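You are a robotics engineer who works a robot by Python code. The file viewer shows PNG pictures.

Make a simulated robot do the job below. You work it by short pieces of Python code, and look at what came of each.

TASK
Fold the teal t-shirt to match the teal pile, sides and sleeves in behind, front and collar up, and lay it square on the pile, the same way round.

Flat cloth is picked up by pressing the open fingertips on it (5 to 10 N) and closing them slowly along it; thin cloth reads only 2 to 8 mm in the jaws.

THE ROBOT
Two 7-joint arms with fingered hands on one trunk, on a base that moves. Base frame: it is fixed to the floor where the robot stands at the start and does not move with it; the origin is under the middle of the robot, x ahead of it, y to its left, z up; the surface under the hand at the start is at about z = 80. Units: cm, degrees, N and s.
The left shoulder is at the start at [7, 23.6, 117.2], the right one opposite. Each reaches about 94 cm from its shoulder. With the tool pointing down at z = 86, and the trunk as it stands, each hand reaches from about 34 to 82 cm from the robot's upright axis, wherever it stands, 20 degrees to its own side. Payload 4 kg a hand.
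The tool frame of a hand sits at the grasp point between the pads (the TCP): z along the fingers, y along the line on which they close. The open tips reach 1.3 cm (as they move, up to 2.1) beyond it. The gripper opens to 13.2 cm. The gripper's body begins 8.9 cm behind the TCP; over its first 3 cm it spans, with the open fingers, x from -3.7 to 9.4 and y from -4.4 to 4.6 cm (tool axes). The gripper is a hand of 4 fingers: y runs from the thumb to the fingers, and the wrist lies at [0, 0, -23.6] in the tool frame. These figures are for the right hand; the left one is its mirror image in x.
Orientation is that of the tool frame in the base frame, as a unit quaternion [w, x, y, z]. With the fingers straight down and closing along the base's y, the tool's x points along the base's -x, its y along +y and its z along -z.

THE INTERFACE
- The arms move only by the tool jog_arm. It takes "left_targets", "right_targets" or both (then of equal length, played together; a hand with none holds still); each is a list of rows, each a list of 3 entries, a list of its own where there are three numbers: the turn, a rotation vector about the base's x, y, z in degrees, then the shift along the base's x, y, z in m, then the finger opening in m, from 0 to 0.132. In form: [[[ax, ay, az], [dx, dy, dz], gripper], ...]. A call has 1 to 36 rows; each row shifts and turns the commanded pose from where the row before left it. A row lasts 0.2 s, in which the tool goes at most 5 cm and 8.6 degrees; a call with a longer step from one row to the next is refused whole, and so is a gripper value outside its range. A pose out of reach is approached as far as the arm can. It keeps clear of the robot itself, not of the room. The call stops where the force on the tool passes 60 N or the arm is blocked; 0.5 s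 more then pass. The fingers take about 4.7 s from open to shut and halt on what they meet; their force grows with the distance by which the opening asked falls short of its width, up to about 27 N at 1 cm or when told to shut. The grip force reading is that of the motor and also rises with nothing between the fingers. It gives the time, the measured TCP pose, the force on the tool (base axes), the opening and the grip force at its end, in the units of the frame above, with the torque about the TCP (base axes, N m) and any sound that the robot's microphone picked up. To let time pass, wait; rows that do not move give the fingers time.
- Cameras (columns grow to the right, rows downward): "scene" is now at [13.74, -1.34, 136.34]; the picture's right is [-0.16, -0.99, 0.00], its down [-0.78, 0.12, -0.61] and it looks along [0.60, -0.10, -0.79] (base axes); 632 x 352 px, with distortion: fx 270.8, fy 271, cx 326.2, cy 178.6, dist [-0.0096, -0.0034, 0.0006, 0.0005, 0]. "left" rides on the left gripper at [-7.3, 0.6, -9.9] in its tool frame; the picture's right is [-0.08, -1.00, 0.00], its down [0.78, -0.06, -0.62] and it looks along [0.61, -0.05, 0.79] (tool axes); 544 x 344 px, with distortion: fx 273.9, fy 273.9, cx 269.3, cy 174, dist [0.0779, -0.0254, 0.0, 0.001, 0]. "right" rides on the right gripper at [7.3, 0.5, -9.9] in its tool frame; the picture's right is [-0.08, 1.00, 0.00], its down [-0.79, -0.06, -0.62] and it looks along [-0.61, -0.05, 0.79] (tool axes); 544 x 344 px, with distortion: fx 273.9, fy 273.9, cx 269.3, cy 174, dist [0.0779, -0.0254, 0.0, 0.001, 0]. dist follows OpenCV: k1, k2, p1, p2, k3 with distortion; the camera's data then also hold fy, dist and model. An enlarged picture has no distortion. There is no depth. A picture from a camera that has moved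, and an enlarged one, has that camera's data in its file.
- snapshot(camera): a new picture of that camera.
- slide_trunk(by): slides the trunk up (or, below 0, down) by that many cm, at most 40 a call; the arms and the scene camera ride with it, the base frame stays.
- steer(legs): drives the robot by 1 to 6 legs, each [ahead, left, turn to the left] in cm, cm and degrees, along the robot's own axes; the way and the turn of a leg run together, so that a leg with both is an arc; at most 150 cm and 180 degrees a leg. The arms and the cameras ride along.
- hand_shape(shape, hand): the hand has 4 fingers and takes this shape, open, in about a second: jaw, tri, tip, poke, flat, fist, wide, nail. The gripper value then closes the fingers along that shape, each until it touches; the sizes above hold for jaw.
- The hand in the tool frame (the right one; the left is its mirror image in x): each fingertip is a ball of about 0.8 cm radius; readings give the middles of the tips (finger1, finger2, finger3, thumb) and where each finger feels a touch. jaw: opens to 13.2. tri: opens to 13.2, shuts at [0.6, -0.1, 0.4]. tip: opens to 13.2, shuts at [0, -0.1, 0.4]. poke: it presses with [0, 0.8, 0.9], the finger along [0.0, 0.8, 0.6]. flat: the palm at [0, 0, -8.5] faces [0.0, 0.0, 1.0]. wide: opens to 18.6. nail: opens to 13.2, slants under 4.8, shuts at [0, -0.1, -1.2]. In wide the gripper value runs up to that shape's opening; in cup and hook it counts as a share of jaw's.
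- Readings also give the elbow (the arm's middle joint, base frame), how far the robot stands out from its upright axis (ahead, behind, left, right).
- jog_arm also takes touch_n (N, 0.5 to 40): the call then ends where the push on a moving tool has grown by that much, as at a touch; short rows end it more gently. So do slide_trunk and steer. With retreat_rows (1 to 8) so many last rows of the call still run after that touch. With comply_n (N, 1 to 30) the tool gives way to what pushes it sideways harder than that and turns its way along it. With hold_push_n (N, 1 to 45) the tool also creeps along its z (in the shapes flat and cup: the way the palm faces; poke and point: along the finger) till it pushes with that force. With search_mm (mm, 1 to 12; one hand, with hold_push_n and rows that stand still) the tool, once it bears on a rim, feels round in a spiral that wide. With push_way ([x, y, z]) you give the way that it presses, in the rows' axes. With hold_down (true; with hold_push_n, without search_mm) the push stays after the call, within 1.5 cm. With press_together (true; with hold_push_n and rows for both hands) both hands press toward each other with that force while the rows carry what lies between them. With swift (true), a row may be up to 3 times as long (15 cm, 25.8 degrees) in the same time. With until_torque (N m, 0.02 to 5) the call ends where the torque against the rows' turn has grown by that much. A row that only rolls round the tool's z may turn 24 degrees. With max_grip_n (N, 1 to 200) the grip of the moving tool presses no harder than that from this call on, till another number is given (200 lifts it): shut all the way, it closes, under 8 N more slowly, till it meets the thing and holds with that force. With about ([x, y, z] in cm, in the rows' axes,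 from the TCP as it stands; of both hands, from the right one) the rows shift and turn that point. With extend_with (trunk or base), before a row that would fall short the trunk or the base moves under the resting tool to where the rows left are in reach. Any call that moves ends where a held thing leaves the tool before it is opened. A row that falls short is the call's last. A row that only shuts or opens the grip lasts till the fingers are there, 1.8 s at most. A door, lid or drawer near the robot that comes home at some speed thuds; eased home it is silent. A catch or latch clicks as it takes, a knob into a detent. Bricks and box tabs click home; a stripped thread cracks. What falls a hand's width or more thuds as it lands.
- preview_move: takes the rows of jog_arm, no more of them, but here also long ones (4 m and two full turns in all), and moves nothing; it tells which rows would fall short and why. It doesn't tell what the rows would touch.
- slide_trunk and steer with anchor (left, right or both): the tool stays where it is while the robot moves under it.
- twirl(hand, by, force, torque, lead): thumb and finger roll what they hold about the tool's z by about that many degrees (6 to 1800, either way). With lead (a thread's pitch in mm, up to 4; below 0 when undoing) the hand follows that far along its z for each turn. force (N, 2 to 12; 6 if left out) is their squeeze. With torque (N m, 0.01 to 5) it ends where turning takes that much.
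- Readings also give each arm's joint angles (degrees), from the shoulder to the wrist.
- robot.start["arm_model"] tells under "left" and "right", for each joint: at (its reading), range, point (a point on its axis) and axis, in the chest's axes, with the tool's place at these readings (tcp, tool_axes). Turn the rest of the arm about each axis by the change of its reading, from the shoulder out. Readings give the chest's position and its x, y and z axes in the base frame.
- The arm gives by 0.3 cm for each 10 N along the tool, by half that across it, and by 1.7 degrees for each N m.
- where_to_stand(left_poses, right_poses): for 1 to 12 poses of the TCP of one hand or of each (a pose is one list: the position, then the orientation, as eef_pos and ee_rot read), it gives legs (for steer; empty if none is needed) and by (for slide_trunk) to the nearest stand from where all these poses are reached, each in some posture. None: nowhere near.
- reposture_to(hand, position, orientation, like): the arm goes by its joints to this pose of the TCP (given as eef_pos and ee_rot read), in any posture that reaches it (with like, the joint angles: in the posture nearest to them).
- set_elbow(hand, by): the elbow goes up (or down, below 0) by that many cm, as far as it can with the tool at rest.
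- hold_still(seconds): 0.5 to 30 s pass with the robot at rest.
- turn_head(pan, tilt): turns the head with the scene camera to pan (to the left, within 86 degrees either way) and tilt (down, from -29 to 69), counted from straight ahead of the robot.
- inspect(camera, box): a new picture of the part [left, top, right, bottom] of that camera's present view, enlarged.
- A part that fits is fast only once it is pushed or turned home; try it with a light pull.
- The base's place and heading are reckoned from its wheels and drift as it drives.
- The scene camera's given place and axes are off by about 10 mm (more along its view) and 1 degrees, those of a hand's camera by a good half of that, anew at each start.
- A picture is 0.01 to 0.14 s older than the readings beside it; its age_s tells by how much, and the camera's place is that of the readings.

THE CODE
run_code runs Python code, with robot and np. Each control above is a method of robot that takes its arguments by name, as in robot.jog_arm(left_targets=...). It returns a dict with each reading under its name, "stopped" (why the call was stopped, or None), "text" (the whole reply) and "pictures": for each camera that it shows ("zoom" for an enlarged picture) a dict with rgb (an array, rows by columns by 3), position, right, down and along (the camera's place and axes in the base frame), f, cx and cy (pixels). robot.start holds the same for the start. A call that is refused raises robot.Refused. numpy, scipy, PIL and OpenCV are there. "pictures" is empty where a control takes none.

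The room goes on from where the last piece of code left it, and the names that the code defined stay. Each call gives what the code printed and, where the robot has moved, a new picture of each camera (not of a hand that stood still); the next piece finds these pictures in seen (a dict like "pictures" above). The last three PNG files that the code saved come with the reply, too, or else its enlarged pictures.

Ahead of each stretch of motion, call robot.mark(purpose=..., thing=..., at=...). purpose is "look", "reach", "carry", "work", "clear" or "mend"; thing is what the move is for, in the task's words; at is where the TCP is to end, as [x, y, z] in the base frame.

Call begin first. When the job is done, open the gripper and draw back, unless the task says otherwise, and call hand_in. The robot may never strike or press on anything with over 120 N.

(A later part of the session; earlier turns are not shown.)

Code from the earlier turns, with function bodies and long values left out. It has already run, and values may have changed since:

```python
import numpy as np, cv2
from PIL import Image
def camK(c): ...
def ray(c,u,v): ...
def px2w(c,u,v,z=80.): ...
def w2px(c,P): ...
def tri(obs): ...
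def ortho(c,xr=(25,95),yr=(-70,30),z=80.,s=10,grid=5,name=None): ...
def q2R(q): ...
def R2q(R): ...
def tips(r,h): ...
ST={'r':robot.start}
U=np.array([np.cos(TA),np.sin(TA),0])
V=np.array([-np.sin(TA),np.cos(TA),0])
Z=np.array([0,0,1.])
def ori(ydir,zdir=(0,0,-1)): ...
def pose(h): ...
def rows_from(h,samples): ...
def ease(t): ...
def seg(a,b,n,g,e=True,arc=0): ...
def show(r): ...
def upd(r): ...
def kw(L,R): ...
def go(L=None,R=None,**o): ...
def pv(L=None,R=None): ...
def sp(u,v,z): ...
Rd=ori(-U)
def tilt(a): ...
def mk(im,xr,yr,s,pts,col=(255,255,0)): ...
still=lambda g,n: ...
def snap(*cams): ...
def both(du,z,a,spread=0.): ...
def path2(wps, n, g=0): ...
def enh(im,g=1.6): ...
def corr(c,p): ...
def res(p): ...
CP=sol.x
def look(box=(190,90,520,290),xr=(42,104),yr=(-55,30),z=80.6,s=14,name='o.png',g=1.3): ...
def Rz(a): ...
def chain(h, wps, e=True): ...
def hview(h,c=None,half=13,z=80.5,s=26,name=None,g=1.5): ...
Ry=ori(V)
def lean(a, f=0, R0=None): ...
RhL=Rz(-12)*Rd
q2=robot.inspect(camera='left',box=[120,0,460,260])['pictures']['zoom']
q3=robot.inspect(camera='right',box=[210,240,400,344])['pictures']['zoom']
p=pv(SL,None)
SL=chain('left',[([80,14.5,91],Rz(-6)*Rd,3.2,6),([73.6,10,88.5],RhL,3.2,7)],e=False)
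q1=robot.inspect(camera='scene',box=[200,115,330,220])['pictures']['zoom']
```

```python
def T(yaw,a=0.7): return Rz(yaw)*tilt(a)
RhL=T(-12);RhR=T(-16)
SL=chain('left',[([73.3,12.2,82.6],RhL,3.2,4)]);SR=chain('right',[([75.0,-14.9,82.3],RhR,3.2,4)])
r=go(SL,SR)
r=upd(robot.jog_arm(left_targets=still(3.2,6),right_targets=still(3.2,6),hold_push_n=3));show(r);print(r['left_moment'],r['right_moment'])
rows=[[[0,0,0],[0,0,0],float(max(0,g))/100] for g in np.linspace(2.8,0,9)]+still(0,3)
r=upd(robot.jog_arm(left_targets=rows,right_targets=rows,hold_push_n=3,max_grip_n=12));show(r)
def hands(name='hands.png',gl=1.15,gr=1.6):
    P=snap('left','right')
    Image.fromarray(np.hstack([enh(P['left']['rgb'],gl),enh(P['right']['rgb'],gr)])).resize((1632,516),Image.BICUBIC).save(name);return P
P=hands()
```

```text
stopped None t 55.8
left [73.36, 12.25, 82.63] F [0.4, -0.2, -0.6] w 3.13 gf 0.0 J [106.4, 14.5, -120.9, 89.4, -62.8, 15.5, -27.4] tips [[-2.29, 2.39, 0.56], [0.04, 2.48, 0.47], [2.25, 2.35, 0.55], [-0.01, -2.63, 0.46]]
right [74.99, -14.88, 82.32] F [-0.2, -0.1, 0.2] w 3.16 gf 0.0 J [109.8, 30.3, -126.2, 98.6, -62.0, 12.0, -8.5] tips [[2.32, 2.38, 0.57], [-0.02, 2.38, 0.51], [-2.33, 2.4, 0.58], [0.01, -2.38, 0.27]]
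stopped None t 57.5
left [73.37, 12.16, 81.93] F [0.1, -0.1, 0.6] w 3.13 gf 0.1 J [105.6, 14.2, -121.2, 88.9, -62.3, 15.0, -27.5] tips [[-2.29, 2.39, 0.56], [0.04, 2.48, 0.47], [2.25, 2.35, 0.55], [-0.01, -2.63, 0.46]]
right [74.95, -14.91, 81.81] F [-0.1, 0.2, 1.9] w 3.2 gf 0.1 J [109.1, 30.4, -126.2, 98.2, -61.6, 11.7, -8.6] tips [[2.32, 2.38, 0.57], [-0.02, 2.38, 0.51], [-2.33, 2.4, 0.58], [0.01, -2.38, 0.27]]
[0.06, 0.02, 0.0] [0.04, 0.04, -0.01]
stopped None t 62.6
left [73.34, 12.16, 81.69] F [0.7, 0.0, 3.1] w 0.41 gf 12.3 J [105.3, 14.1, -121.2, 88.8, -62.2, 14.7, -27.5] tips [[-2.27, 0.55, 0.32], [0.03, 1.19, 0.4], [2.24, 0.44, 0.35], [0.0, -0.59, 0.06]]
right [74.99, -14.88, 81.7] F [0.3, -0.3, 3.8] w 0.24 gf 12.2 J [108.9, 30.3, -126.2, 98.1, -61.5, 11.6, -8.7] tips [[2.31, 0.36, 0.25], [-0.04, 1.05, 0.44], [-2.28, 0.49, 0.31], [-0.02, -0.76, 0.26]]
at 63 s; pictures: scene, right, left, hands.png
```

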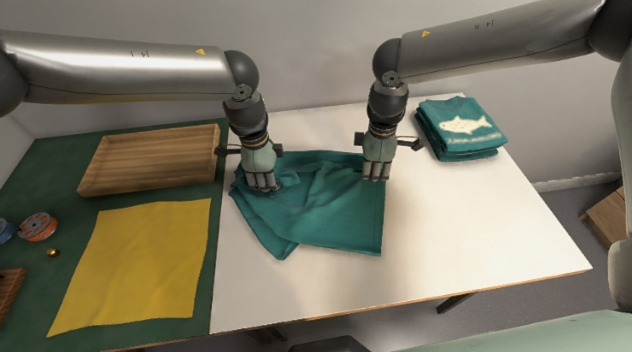

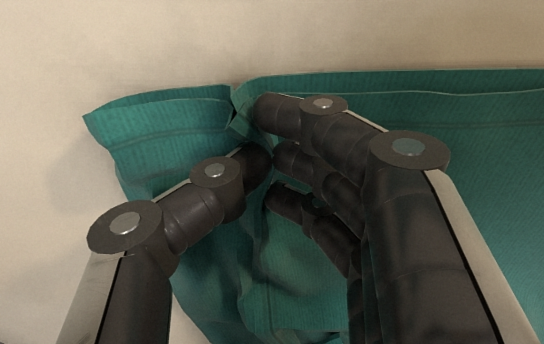

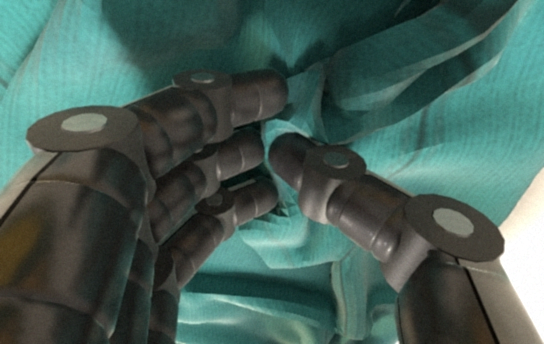

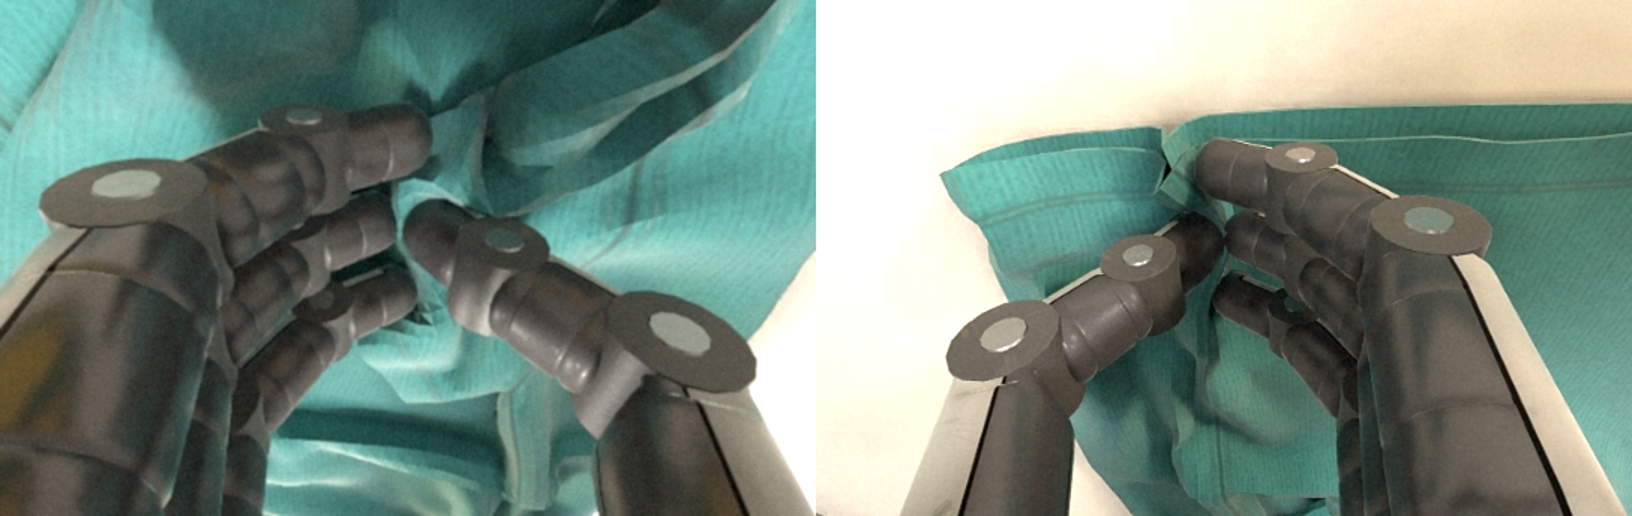

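```python
pl,Rl=pose('left');pr,Rr=pose('right')
SL=chain('left',[(pl+[0,0,2],Rl,0,2),(pl+[-1,0,11.5],T(-9,5),0,5)],e=False);SR=chain('right',[(pr+[0,0,2],Rr,0,2),(pr+[0,-2,10],T(-12,5),0,5)],e=False)
r=go(SL,SR)
q1=robot.inspect(camera='scene',box=[200,100,420,270])['pictures']['zoom']
Image.fromarray(enh(q1['rgb'])).resize((1264,702),Image.BICUBIC).save('a.png')
P=hands()
```

```text
stopped None t 65.6
left [72.3, 12.14, 93.05] F [0.8, -0.6, -0.5] w 0.0 gf 11.9 J [116.4, 19.0, -113.9, 98.4, -69.9, 17.3, -20.4] tips [[-2.35, 0.29, 0.3], [-0.07, 1.33, 0.57], [2.35, 0.11, 0.32], [0.0, -0.44, 0.22]]
right [75.02, -17.03, 91.6] F [-0.1, 0.0, -0.1] w 0.03 gf 12.1 J [121.3, 35.5, -124.2, 105.6, -67.9, 15.0, -11.6] tips [[2.29, 0.17, 0.22], [-0.02, 1.07, 0.6], [-2.3, 0.36, 0.29], [-0.01, -0.45, 0.23]]
at 66 s; pictures: scene, right, left, a.png, hands.png
```

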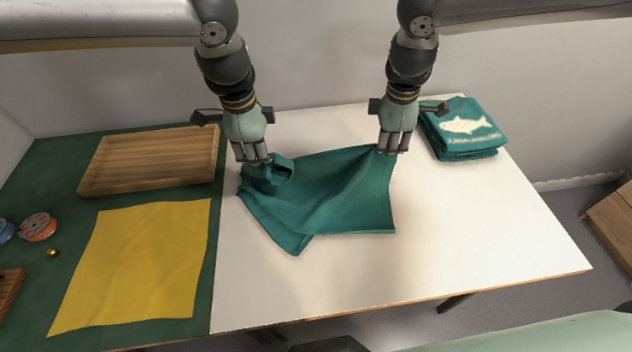

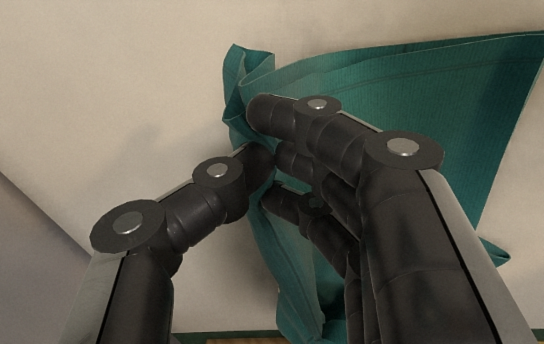

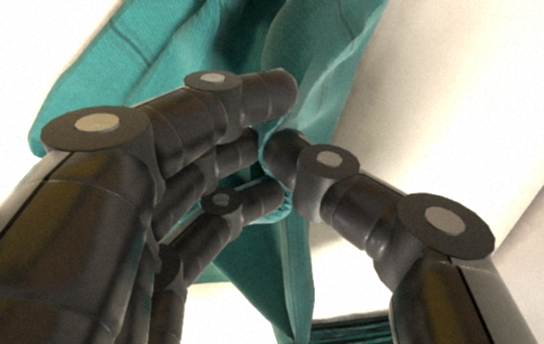

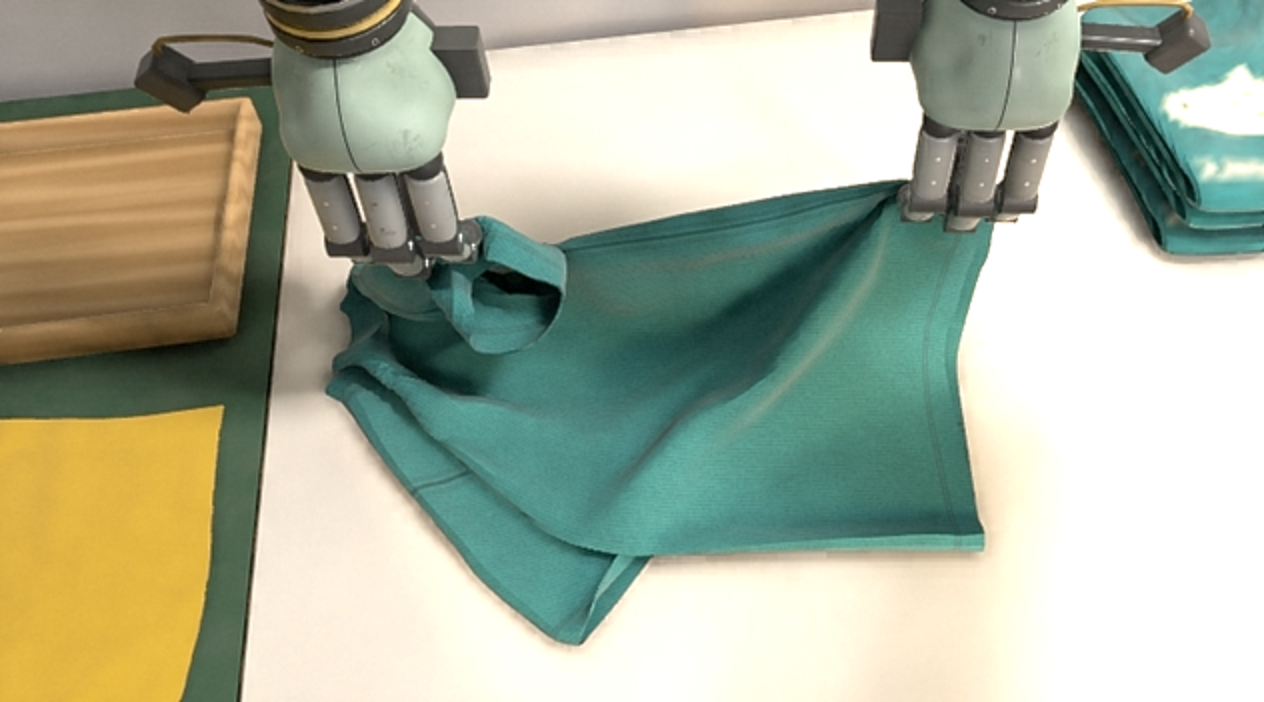

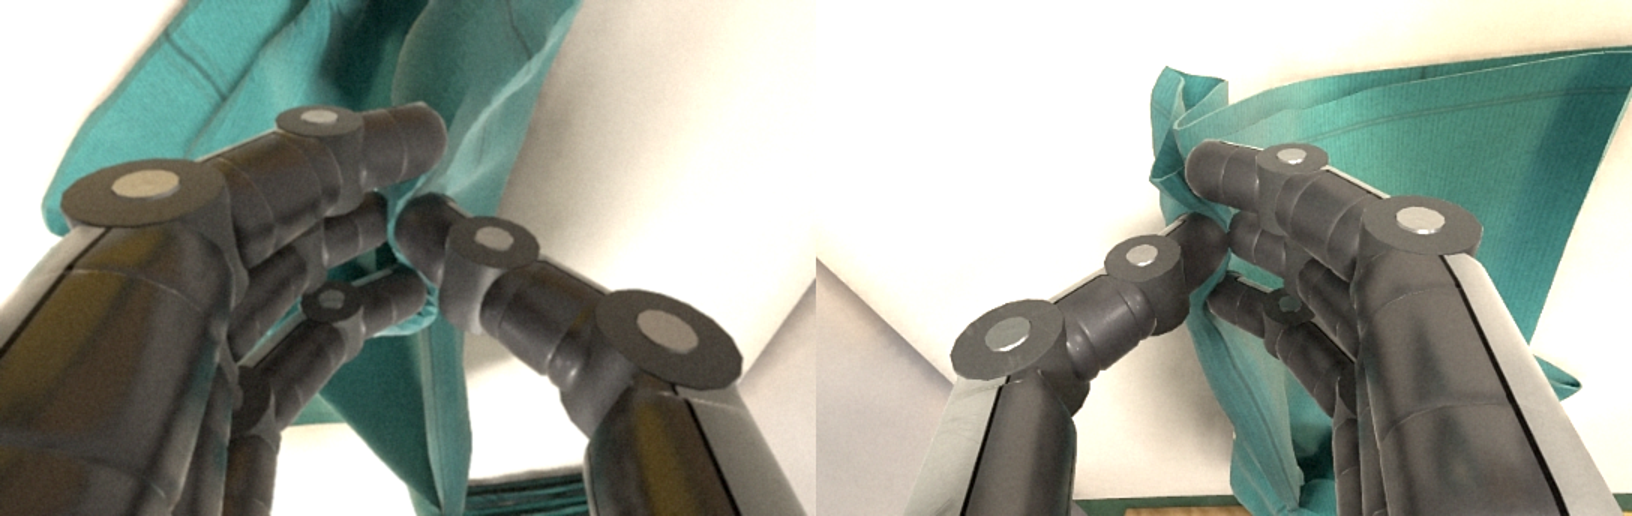

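```python
SL=chain('left',[([68,10.5,107],T(-4,20),0,5),([61,8.6,121],T(0,32),0,6)],e=False)
SR=chain('right',[([71,-19.3,104.5],T(-6,20),0,5),([64.3,-21.4,117],T(0,32),0,6)],e=False)
p=pv(SL,SR)
if 'every row' in p['text']:
    r=go(SL,SR)
    r=upd(robot.hold_still(seconds=0.5))
    q1=robot.inspect(camera='scene',box=[130,40,520,300])['pictures']['zoom']
    Image.fromarray(enh(q1['rgb'])).resize((1264,702),Image.BICUBIC).save('a.png')
    P=hands()
```

```text
every row is in reach
left fingertips at the last pose, as now bent (base frame): [[60.7, 10.9, 120.6], [60.2, 8.5, 119.8], [61.2, 6.3, 120.6], [61.4, 8.6, 121.0]]
right fingertips at the last pose, as now bent (base frame): [[64.5, -23.6, 116.6], [63.7, -21.4, 115.8], [63.9, -19.0, 116.5], [64.8, -21.3, 117.0]]
stopped None t 69.3
left [60.92, 8.62, 121.03] F [0.9, 0.1, -1.0] w 0.0 gf 12.3 J [158.4, 22.0, -100.9, 120.9, -74.9, 30.6, 10.1] tips [[-2.3, 0.11, 0.25], [0.02, 1.33, 0.7], [2.29, 0.07, 0.3], [0.01, -0.27, 0.16]]
right [64.21, -21.34, 116.94] F [0.0, -0.5, 0.0] w 0.03 gf 12.1 J [162.8, 55.4, -112.1, 136.2, -82.2, 24.1, -12.3] tips [[2.29, 0.17, 0.22], [-0.02, 1.07, 0.6], [-2.33, 0.23, 0.32], [0.01, -0.52, 0.09]]
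at 70 s; pictures: scene, right, left, a.png, hands.png
```

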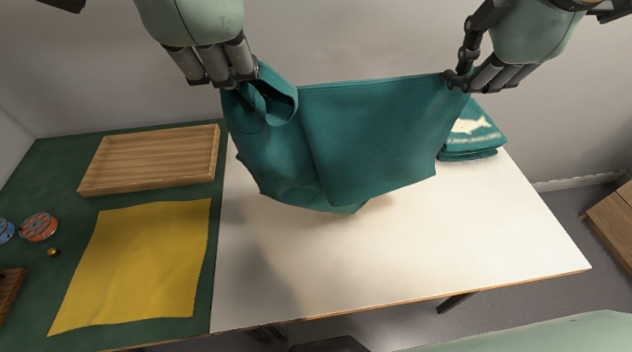

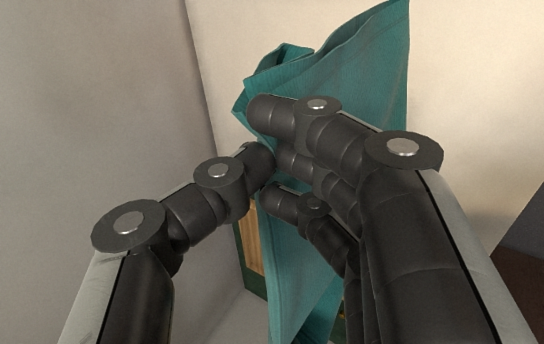

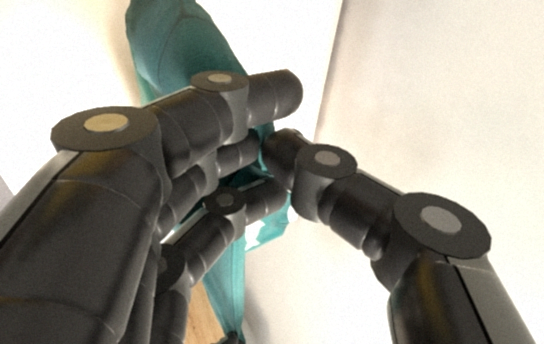

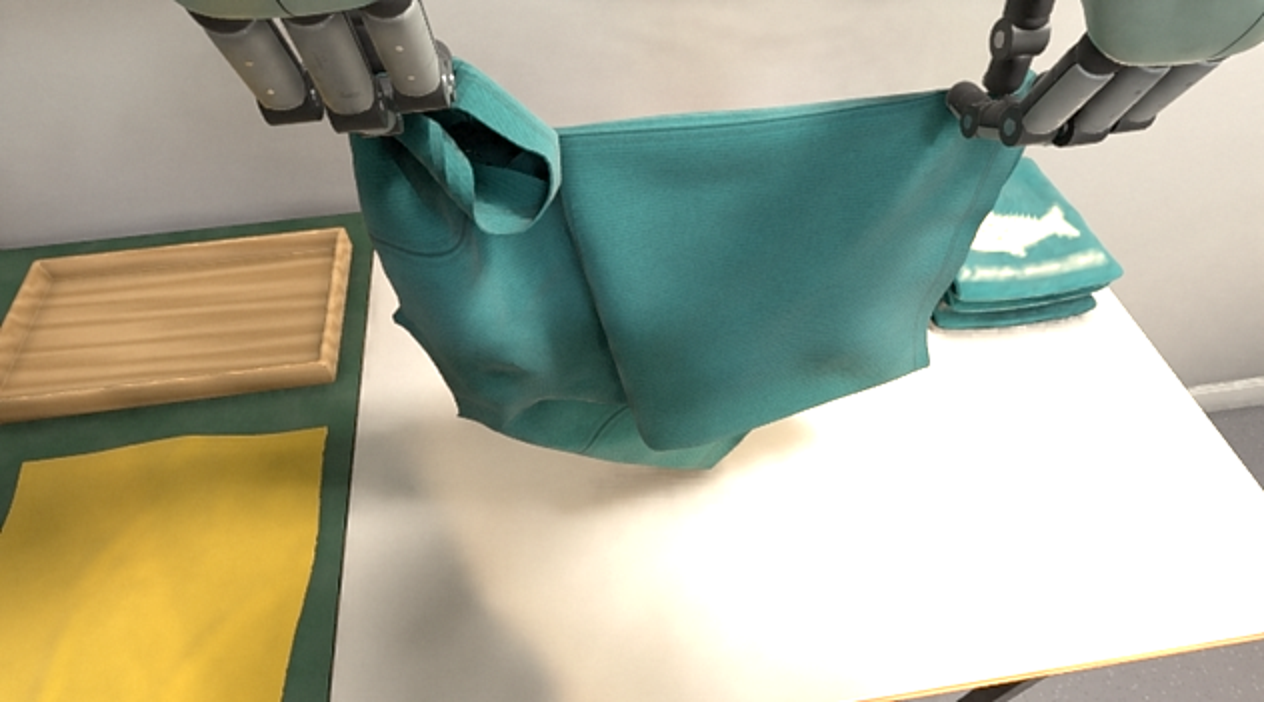

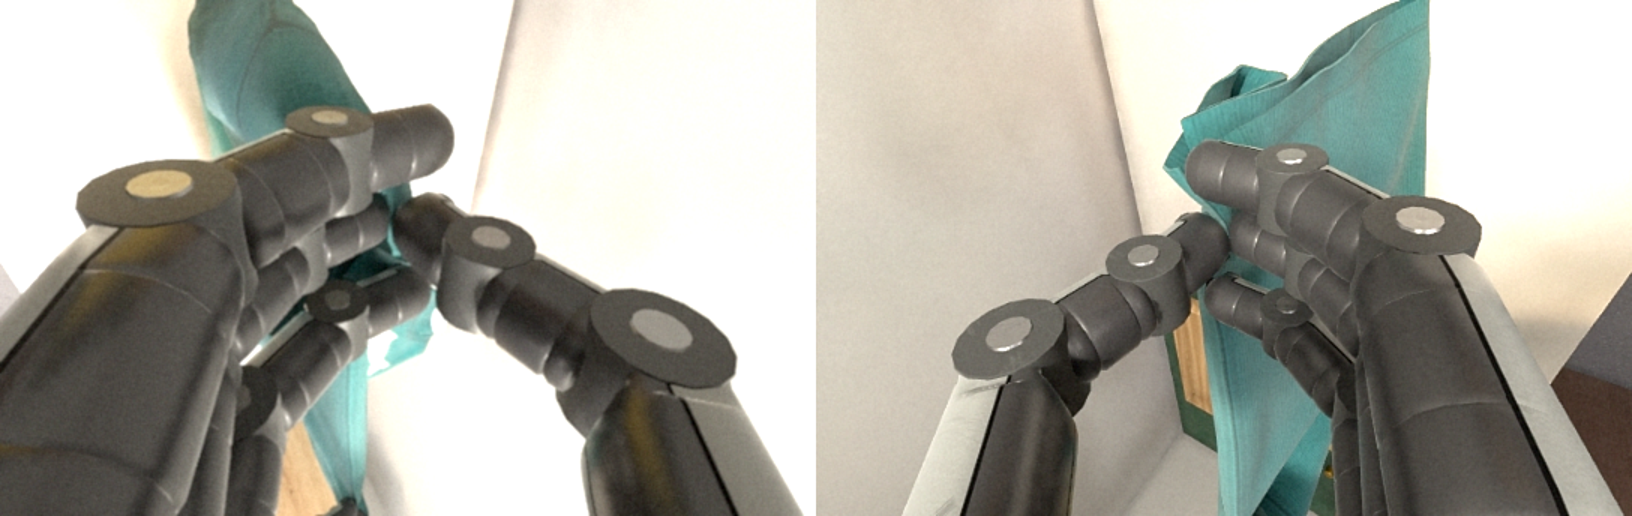

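```python
sc=corr(robot.snapshot(camera='scene')['pictures']['scene'],CP)
print(tri([(sc,436,175),(P['right'],410,-1)]))
q3=robot.inspect(camera='right',box=[210,0,430,140])['pictures']['zoom']
Image.fromarray(enh(q3['rgb'],1.6)).resize((1088,688),Image.BICUBIC).save('c.png')
q3=robot.inspect(camera='right',box=[210,200,430,344])['pictures']['zoom']
Image.fromarray(enh(q3['rgb'],1.8)).resize((1088,688),Image.BICUBIC).save('b.png')
q1=robot.inspect(camera='scene',box=[210,130,390,230])['pictures']['zoom']
Image.fromarray(enh(q1['rgb'],1.5)).resize((1264,702),Image.BICUBIC).save('a.png')
```

```text
(array([ 64.13300174, -24.42020103,  93.67217798]), [np.float64(0.021468731569562628), np.float64(0.021468731569560667)])
at 71 s; pictures: c.png, b.png, a.png
```

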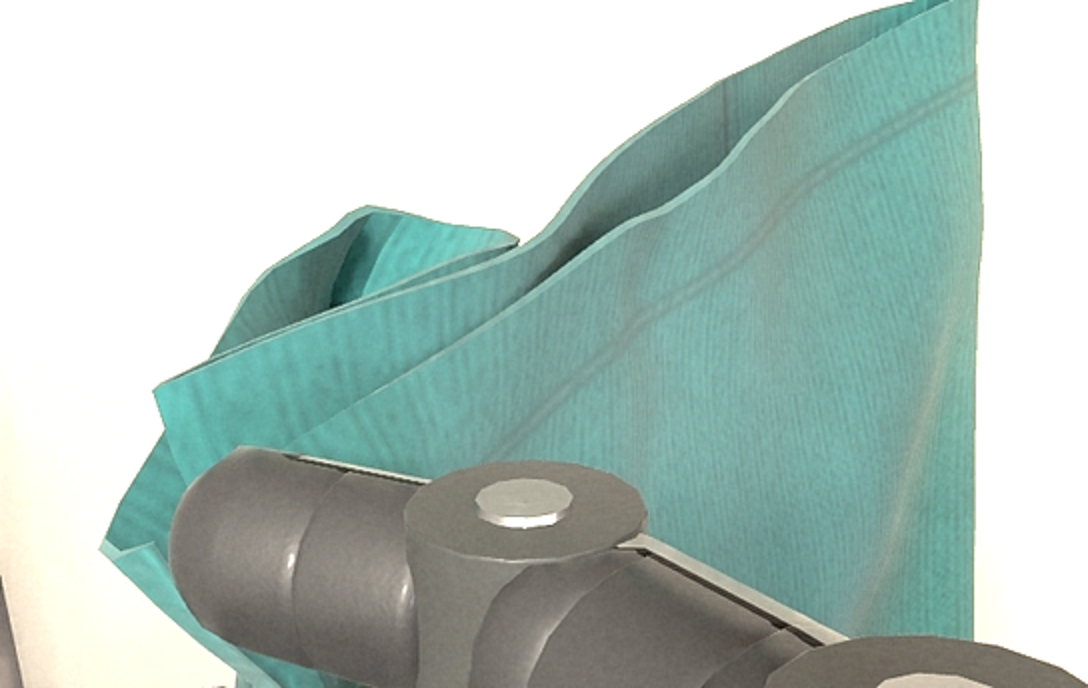

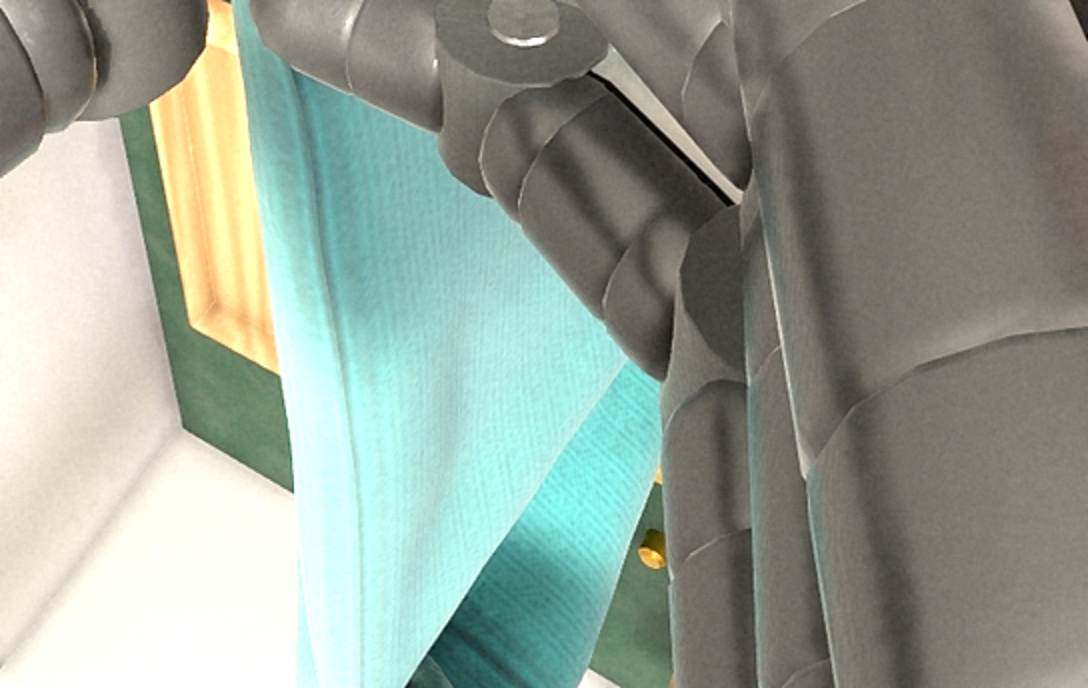

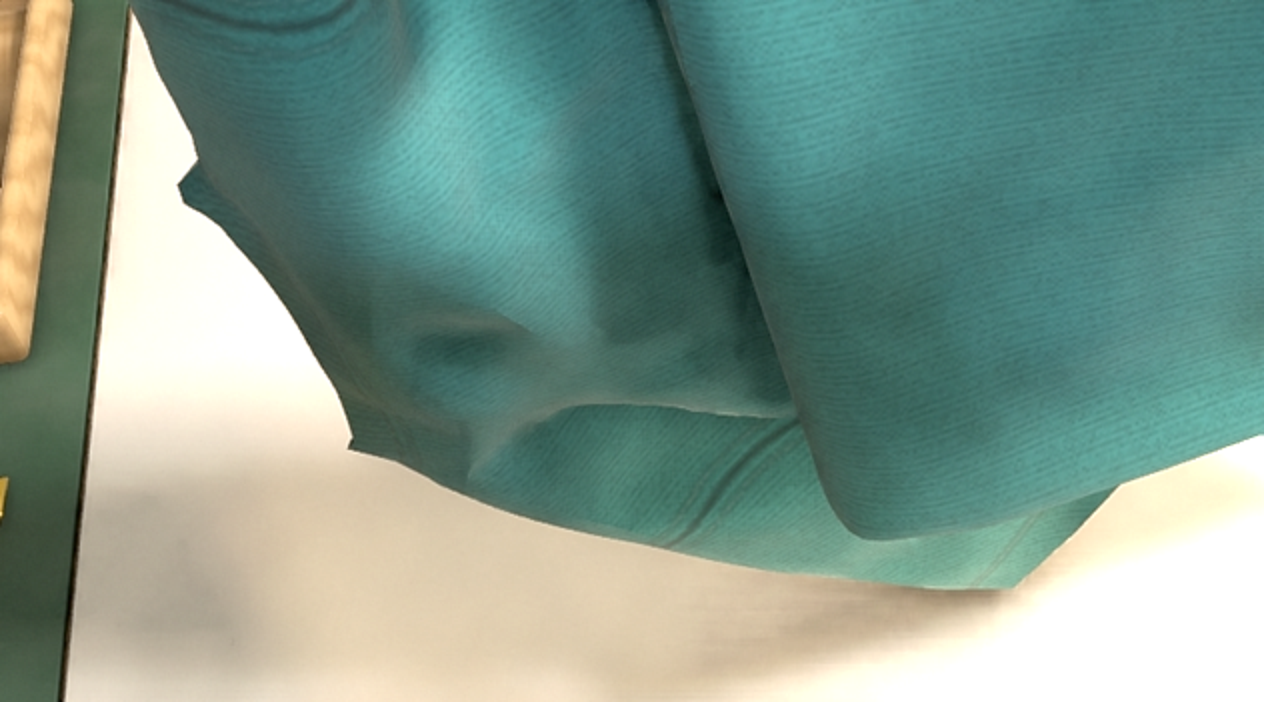

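```python
r=upd(robot.jog_arm(right_targets=still(0,8),max_grip_n=200));show(r)
q3=robot.inspect(camera='right',box=[170,0,450,200])['pictures']['zoom']
Image.fromarray(enh(q3['rgb'],1.6)).resize((1088,688),Image.BICUBIC).save('c.png')
```

```text
stopped None t 73.1
left [60.91, 8.6, 121.03] F [0.9, 0.1, -0.9] w 0.0 gf 11.3 J [158.4, 22.0, -100.8, 120.9, -74.9, 30.6, 10.1] tips [[-2.3, 0.11, 0.25], [0.02, 1.33, 0.7], [2.29, 0.07, 0.3], [0.01, -0.27, 0.16]]
right [64.23, -21.33, 116.94] F [0.1, -0.6, 0.1] w 0.0 gf 27.3 J [162.7, 55.4, -112.1, 136.2, -82.2, 24.0, -12.3] tips [[2.34, -0.69, -0.13], [0.02, 1.28, 0.71], [-2.23, -0.69, -0.03], [0.08, -0.16, 0.08]]
at 73 s; pictures: scene, c.png
```

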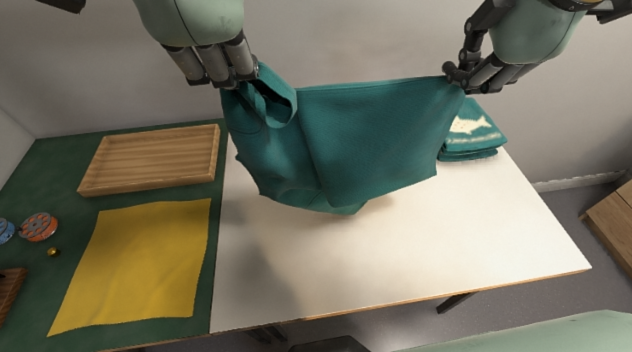

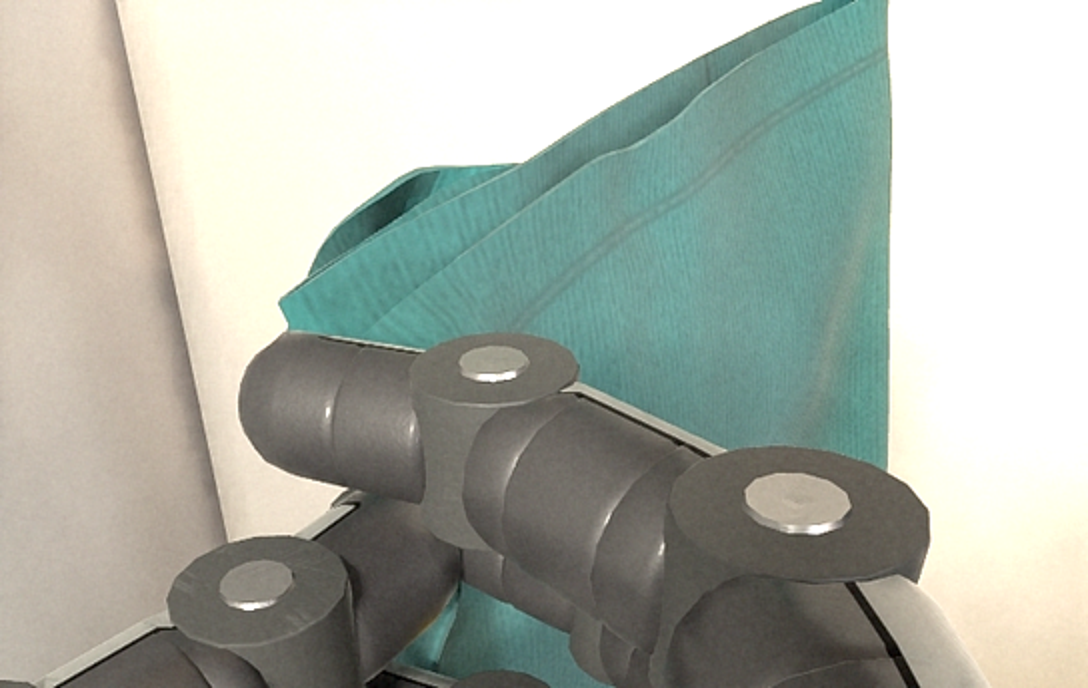

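```python
robot.mark(purpose='mend',thing='teal t-shirt (regrip the side seam without the lower layer)',at=[84.,-17.5,84.])
SL=chain('left',[([71,8.4,111],T(0,20),0,5),([81,8,100],T(0,10),0,6)],e=False)
SR=chain('right',[([74.2,-19.8,101],T(0,17),0,5),([84,-17.3,84.3],T(0,5),0,6)],e=False)
p=pv(SL,SR)
if 'every row' in p['text']:
    r=go(SL,SR)
    q1=robot.inspect(camera='scene',box=[200,70,460,260])['pictures']['zoom']
    Image.fromarray(enh(q1['rgb'])).resize((1264,702),Image.BICUBIC).save('a.png')
    P=hands()
```

```text
every row is in reach
left fingertips at the last pose, as now bent (base frame): [[80.8, 10.3, 99.6], [80.0, 7.8, 99.0], [81.3, 5.7, 99.6], [81.5, 8.0, 99.8]]
right fingertips at the last pose, as now bent (base frame): [[84.9, -19.5, 84.5], [82.8, -17.4, 83.5], [84.4, -14.9, 84.5], [84.1, -17.2, 84.2]]
stopped None t 76.4
left [81.24, 7.96, 99.88] F [0.6, 0.1, -0.5] w 0.0 gf 11.6 J [125.2, 2.9, -124.9, 77.1, -62.5, 31.2, -15.4] tips [[-2.37, -0.01, 0.28], [0.03, 1.41, 0.75], [2.26, -0.01, 0.3], [-0.02, -0.21, 0.2]]
right [84.1, -17.2, 84.15] F [0.1, -0.3, 0.4] w 0.0 gf 26.6 J [107.5, 28.2, -124.8, 80.7, -62.8, 15.3, -37.4] tips [[2.32, -0.76, -0.12], [0.02, 1.28, 0.71], [-2.23, -0.69, -0.03], [0.01, -0.03, 0.03]]
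at 77 s; pictures: scene, right, left, a.png, hands.png
```

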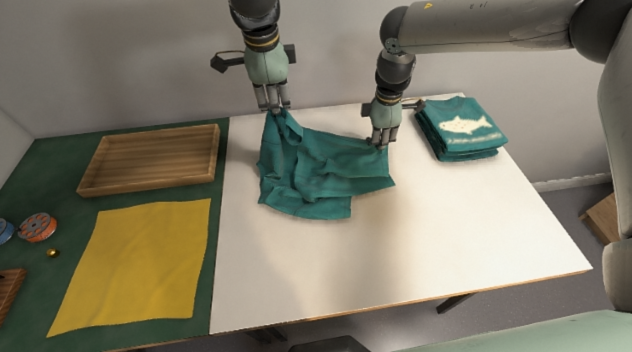

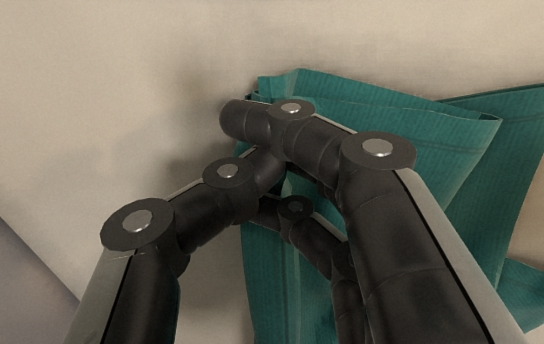

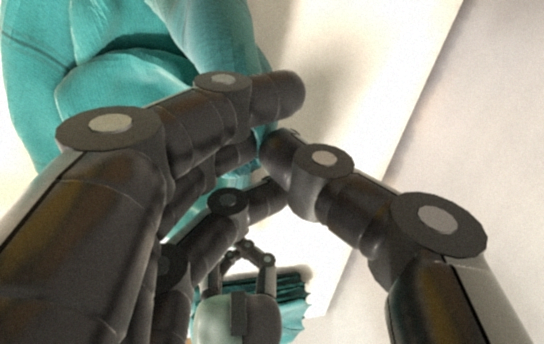

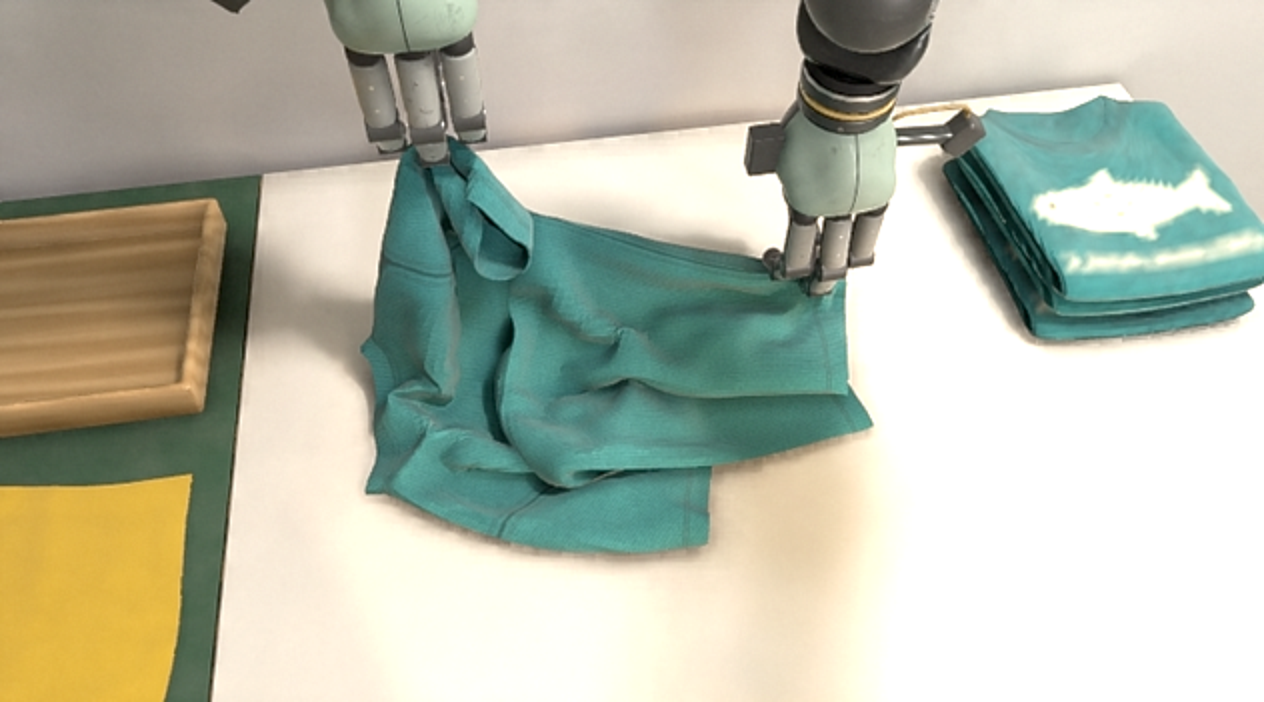

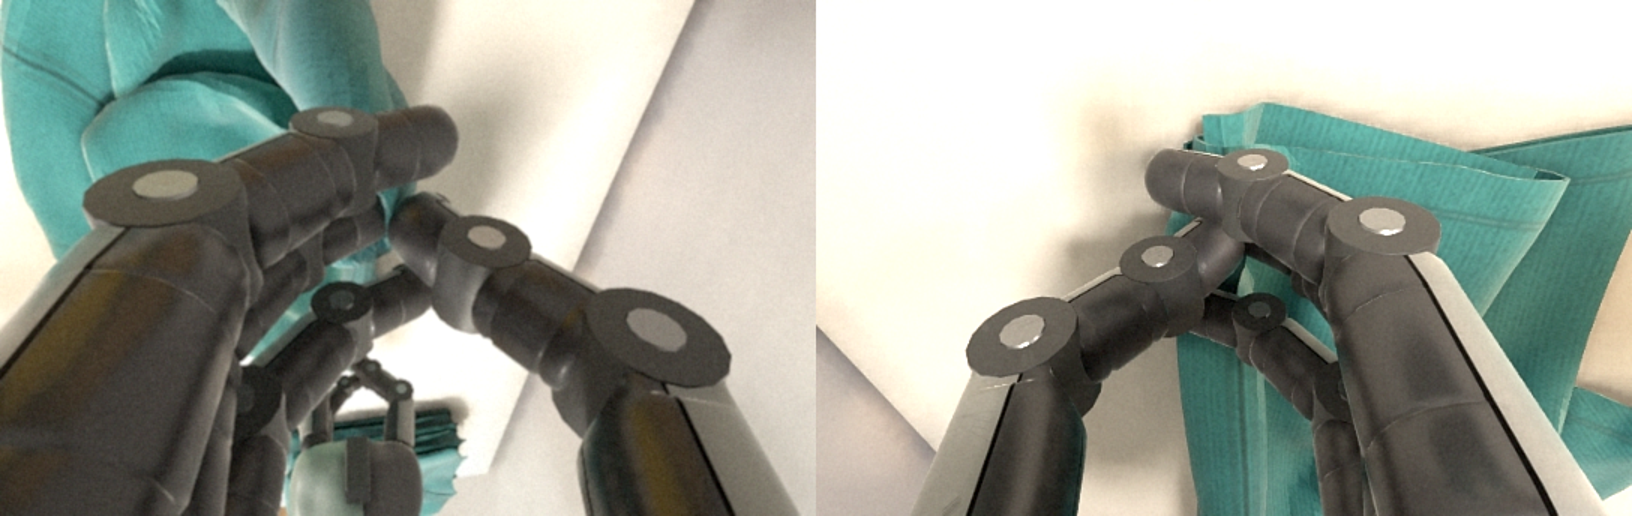

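```python
import re,time
def basepose():
    x,y,h=ST['r']['robot x, y, heading'];return np.array([x,y,0.]),h
def emu(S,b,dz=0):
    # targets as they would look from base pose b=(x,y,heading), trunk dz higher
    c,h=basepose();Q=Rz(h-b[2])
    return [(c+Q.apply(np.array(P,float)-np.array([b[0],b[1],0]))-Z*dz,Q*R,g) for P,R,g in S]
def short(L,R):
    t=robot.preview_move(**kw(L,R))['text']
    if 'every row' in t: return 'OK'
    return ' | '.join(re.sub(r' \(1 is at the shoulder\)','',l.split('; an')[0].split('; no')[0].split('; the last')[0].split('; with')[0]).replace(' hand would fall short','') for l in t.split('\n') if 'fall short' in l)
C0=np.array([70.,-3.,0])
def tw(u,v,z): return C0+u*U+v*V+z*Z
def lay(sign,fL,fR,a_end,Ry_=Ry):
    # sign=+1: collar ends at +V, left far ; sign=-1: collar ends at -V, right far
    L=[];R=[]
    for t in np.linspace(0,1,6):
        v=sign*(-21+39*t);z=121-38*t;a=sign*a_end*t
        L.append((tw(13.5*sign,v,z),lean(a,fL*(1-.7*t),Ry_),0));R.append((tw(-13.5*sign,v,z),lean(a,fR*(1-.7*t),Ry_),0))
    return L,R
t0=time.time()
for b in [(10,0,6),(10,-10,6),(14,8,-14),(12,0,-14),(16,15,-25),(14,5,-25)]:
  for dz in (8,16):
    for fL,fR in((30,10),):
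        L,R_=lay(1,fL,fR,10)
        print(b,dz,fL,fR,short(emu(L,b,dz),emu(R_,b,dz)))
print(time.time()-t0)
```

```text
(10, 0, 6) 8 30 10 left: row 1, 2, 3, 4 (row 1: the arm would meet the robot's body; short by 25.3 cm and 63.0 degrees
(10, 0, 6) 16 30 10 left: row 1, 2, 3, 4, 6 (row 1: the arm would meet the robot's body; short by 23.0 cm and 61.0 degrees
(10, -10, 6) 8 30 10 left: row 1, 2, 3, 6 (row 1: the arm would meet the robot's body; short by 16.8 cm and 55.0 degrees | right: row 3, 6 (row 3: the arm would meet the other arm; short by 6.0 cm and 2.0 degrees
(10, -10, 6) 16 30 10 left: row 1, 2, 6 (row 1: the arm would meet the robot's body; short by 14.0 cm and 50.0 degrees | right: row 6 (row 6: joint 2, 5 at its end; short by 6.2 cm and 2.0 degrees
(14, 8, -14) 8 30 10 left: row 1, 2 (row 1: the arm would meet the robot's body; short by 14.7 cm and 45.0 degrees
(14, 8, -14) 16 30 10 left: row 1, 2 (row 1: the arm would meet the robot's body; short by 11.7 cm and 42.0 degrees | right: row 6 (row 6: the arm would meet the robot's body; short by 0.6 cm and 0.0 degrees
(12, 0, -14) 8 30 10 left: row 1, 2 (row 1: the arm would meet the robot's body; short by 9.3 cm and 35.0 degrees | right: row 6 (row 6: joint 2, 5 at its end; short by 9.0 cm and 3.0 degrees
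(12, 0, -14) 16 30 10 left: row 1, 2 (row 1: the arm would meet the robot's body; short by 5.7 cm and 27.0 degrees | right: row 6 (row 6: joint 2, 5 at its end; short by 9.3 cm and 3.0 degrees
(16, 15, -25) 8 30 10 left: row 1, 2 (row 1: the arm would meet the robot's body; short by 12.6 cm and 38.0 degrees
(16, 15, -25) 16 30 10 left: row 1, 2 (row 1: the arm would meet the robot's body; short by 9.6 cm and 34.0 degrees | right: row 6 (row 6: the arm would meet the robot's body; short by 0.3 cm and 0.0 degrees
(14, 5, -25) 8 30 10 left: row 1 (row 1: the arm would meet the robot's body; short by 5.0 cm and 17.0 degrees | right: row 6 (row 6: joint 2, 5 at its end; short by 11.0 cm and 3.0 degrees
(14, 5, -25) 16 30 10 right: row 6 (row 6: joint 2, 5 at its end; short by 11.0 cm and 3.0 degrees
6.90315318107605
at 77 s; pictures: scene
```

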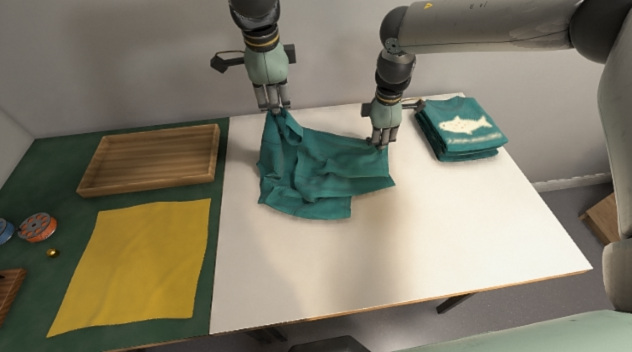

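```python
def lay(aL,aR,fL,fR,v0=-21,v1=18,uc=0,z0=121,n=6):
    L=[];R=[]
    for t in np.linspace(0,1,n):
        v=v0+(v1-v0)*t;z=z0+(83-z0)*t;ip=lambda p:p[0]+(p[1]-p[0])*t
        L.append((tw(uc+13.5,v,z),lean(ip(aL),ip(fL)),0));R.append((tw(uc-13.5,v,z),lean(ip(aR),ip(fR)),0))
    return L,R
for b in [(18.3,-1.1,5.9),(12,0,6),(12,6,6),(14,8,-10)]:
  for dz in (0,8,14):
    for aL,aR,fL,fR in(((45,20),(0,0),(20,10),(0,0)),((45,20),(25,0),(20,10),(-10,-10))):
        L,R_=lay(aL,aR,fL,fR,uc=2)
        print(b,dz,aR,short(emu(L,b,dz),emu(R_,b,dz)))
```

```text
(18.3, -1.1, 5.9) 0 (0, 0) right: row 1 (row 1: joint 1, 5 at its end; short by 2.6 cm and 5.0 degrees
(18.3, -1.1, 5.9) 0 (25, 0) right: row 1, 2 (row 1: joint 3, 5 at its end; short by 4.7 cm and 10.0 degrees
(18.3, -1.1, 5.9) 8 (0, 0) OK
(18.3, -1.1, 5.9) 8 (25, 0) OK
(18.3, -1.1, 5.9) 14 (0, 0) OK
(18.3, -1.1, 5.9) 14 (25, 0) OK
(12, 0, 6) 0 (0, 0) left: row 1, 2 (row 1: the arm would meet the robot's body; short by 4.4 cm and 12.0 degrees | right: row 1 (row 1: joint 3, 5 at its end; short by 0.8 cm and 2.0 degrees
(12, 0, 6) 0 (25, 0) left: row 1, 2 (row 1: the arm would meet the robot's body; short by 4.4 cm and 12.0 degrees | right: row 1, 2 (row 1: joint 3, 5 at its end; short by 7.6 cm and 16.0 degrees
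(12, 0, 6) 8 (0, 0) left: row 1 (row 1: joint 2 at its end; short by 1.8 cm and 5.0 degrees
(12, 0, 6) 8 (25, 0) left: row 1 (row 1: joint 2 at its end; short by 1.8 cm and 5.0 degrees | right: row 1 (row 1: joint 3, 5 at its end; short by 1.8 cm and 5.0 degrees
(12, 0, 6) 14 (0, 0) left: row 1 (row 1: joint 2 at its end; short by 0.7 cm and 2.0 degrees
(12, 0, 6) 14 (25, 0) left: row 1 (row 1: joint 2 at its end; short by 0.7 cm and 2.0 degrees
(12, 6, 6) 0 (0, 0) left: row 1, 2 (row 1: the arm would meet the robot's body; short by 11.5 cm and 27.0 degrees | right: row 1, 2 (row 1: joint 3, 5 at its end; short by 5.8 cm and 12.0 degrees
(12, 6, 6) 0 (25, 0) left: row 1, 2 (row 1: the arm would meet the robot's body; short by 11.5 cm and 27.0 degrees | right: row 1, 2 (row 1: joint 3, 5 at its end; short by 10.3 cm and 21.0 degrees
(12, 6, 6) 8 (0, 0) left: row 1, 2 (row 1: the arm would meet the robot's body; short by 8.0 cm and 19.0 degrees
(12, 6, 6) 8 (25, 0) left: row 1, 2 (row 1: the arm would meet the robot's body; short by 8.0 cm and 19.0 degrees | right: row 1, 2 (row 1: joint 3, 5 at its end; short by 5.0 cm and 13.0 degrees
(12, 6, 6) 14 (0, 0) left: row 1, 2 (row 1: joint 2 at its end; short by 6.4 cm and 17.0 degrees
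(12, 6, 6) 14 (25, 0) left: row 1, 2 (row 1: joint 2 at its end; short by 6.4 cm and 17.0 degrees | right: row 1 (row 1: joint 3, 5 at its end; short by 1.6 cm and 4.0 degrees
(14, 8, -10) 0 (0, 0) OK
(14, 8, -10) 0 (25, 0) right: row 1, 2 (row 1: joint 3, 5 at its end; short by 4.5 cm and 9.0 degrees
(14, 8, -10) 8 (0, 0) OK
(14, 8, -10) 8 (25, 0) OK
(14, 8, -10) 14 (0, 0) OK
(14, 8, -10) 14 (25, 0) OK
at 77 s; pictures: scene
```

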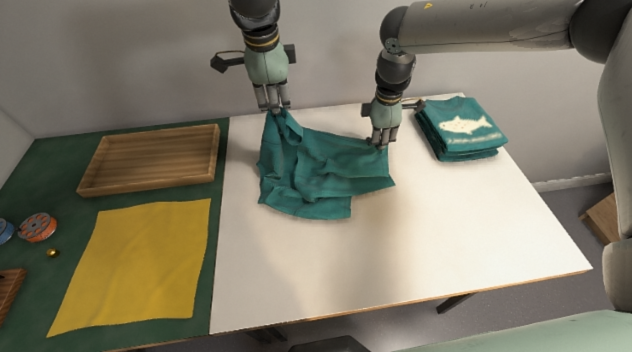

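```python
q=look(box=(220,110,430,250),xr=(55,95),yr=(-30,20),s=22)
```

```text
at 77 s; pictures: o.png
```

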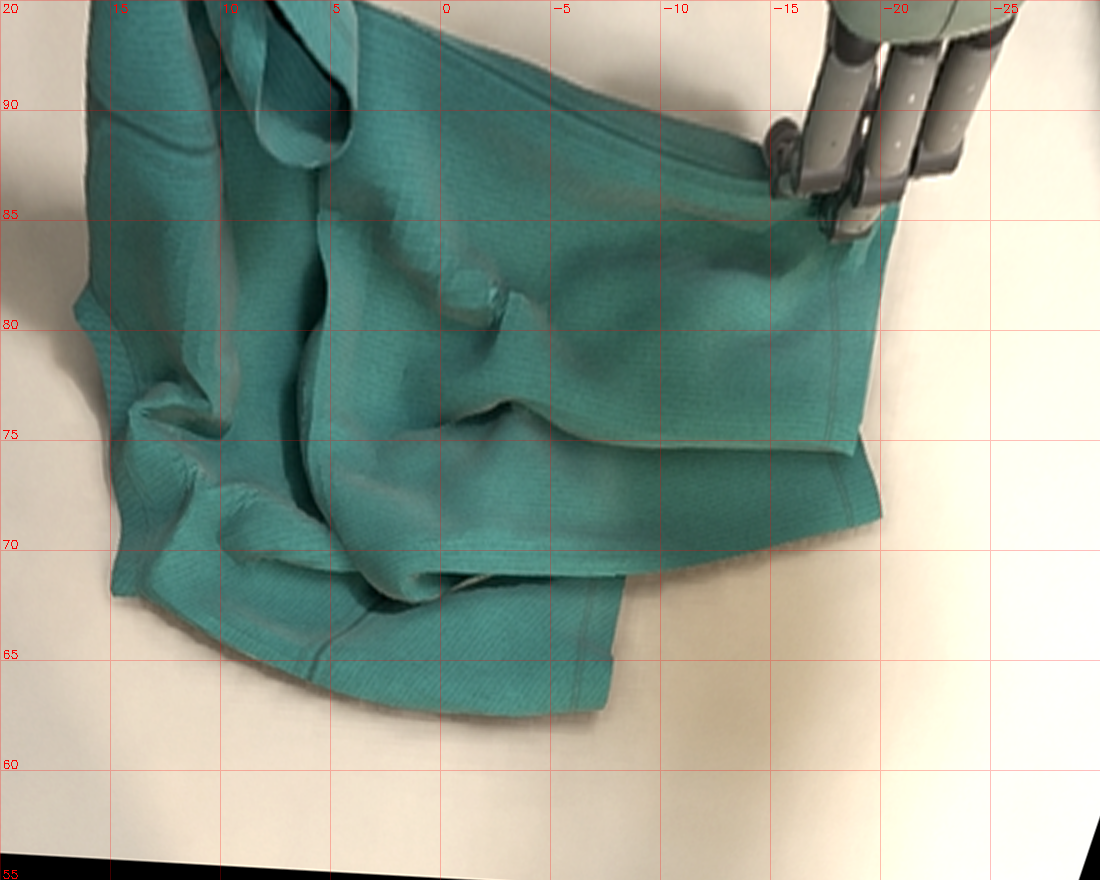

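```python
robot.mark(purpose='mend',thing='teal t-shirt (take it by both shoulders to hang it straight)',at=[65.3,5.5,81.7])
pr,Rr=pose('right')
RB=T(-27)
SR=chain('right',[(pr,Rr,7.5,5),(pr+[0,-1,1.5],Rr,7.5,6),(pr+[-2,0,8],T(-4),7.5,3),([66,4.5,89],T(-25),3.2,8),([65.3,5.5,85.5],RB,3.2,2)],e=False)
p=pv(None,SR)
if 'every row' in p['text']:
    r=go(None,SR)
    hview('right',name='h.png')
```

```text
every row is in reach
right fingertips at the last pose, as now bent (base frame): [[65.1, 3.0, 85.8], [64.0, 5.9, 85.0], [66.7, 7.3, 85.8], [65.3, 5.4, 85.7]]
stopped None t 82.9
left [81.2, 8.06, 99.91] F [0.8, -0.1, -0.8] w 0.0 gf 11.7 J [125.1, 2.9, -124.9, 77.1, -62.4, 31.1, -15.4] tips [[-2.37, -0.01, 0.28], [0.05, 1.49, 0.72], [2.26, -0.01, 0.3], [0.03, -0.04, 0.08]]
right [65.34, 5.54, 85.6] F [0.1, -0.2, 0.3] w 3.13 gf 0.1 J [108.5, 5.4, -112.9, 99.5, -67.1, 13.9, 29.9] tips [[2.31, 2.43, 0.49], [0.02, 2.44, 0.46], [-2.32, 2.44, 0.64], [0.0, -2.59, 0.4]]
at 83 s; pictures: scene, right, h.png
```

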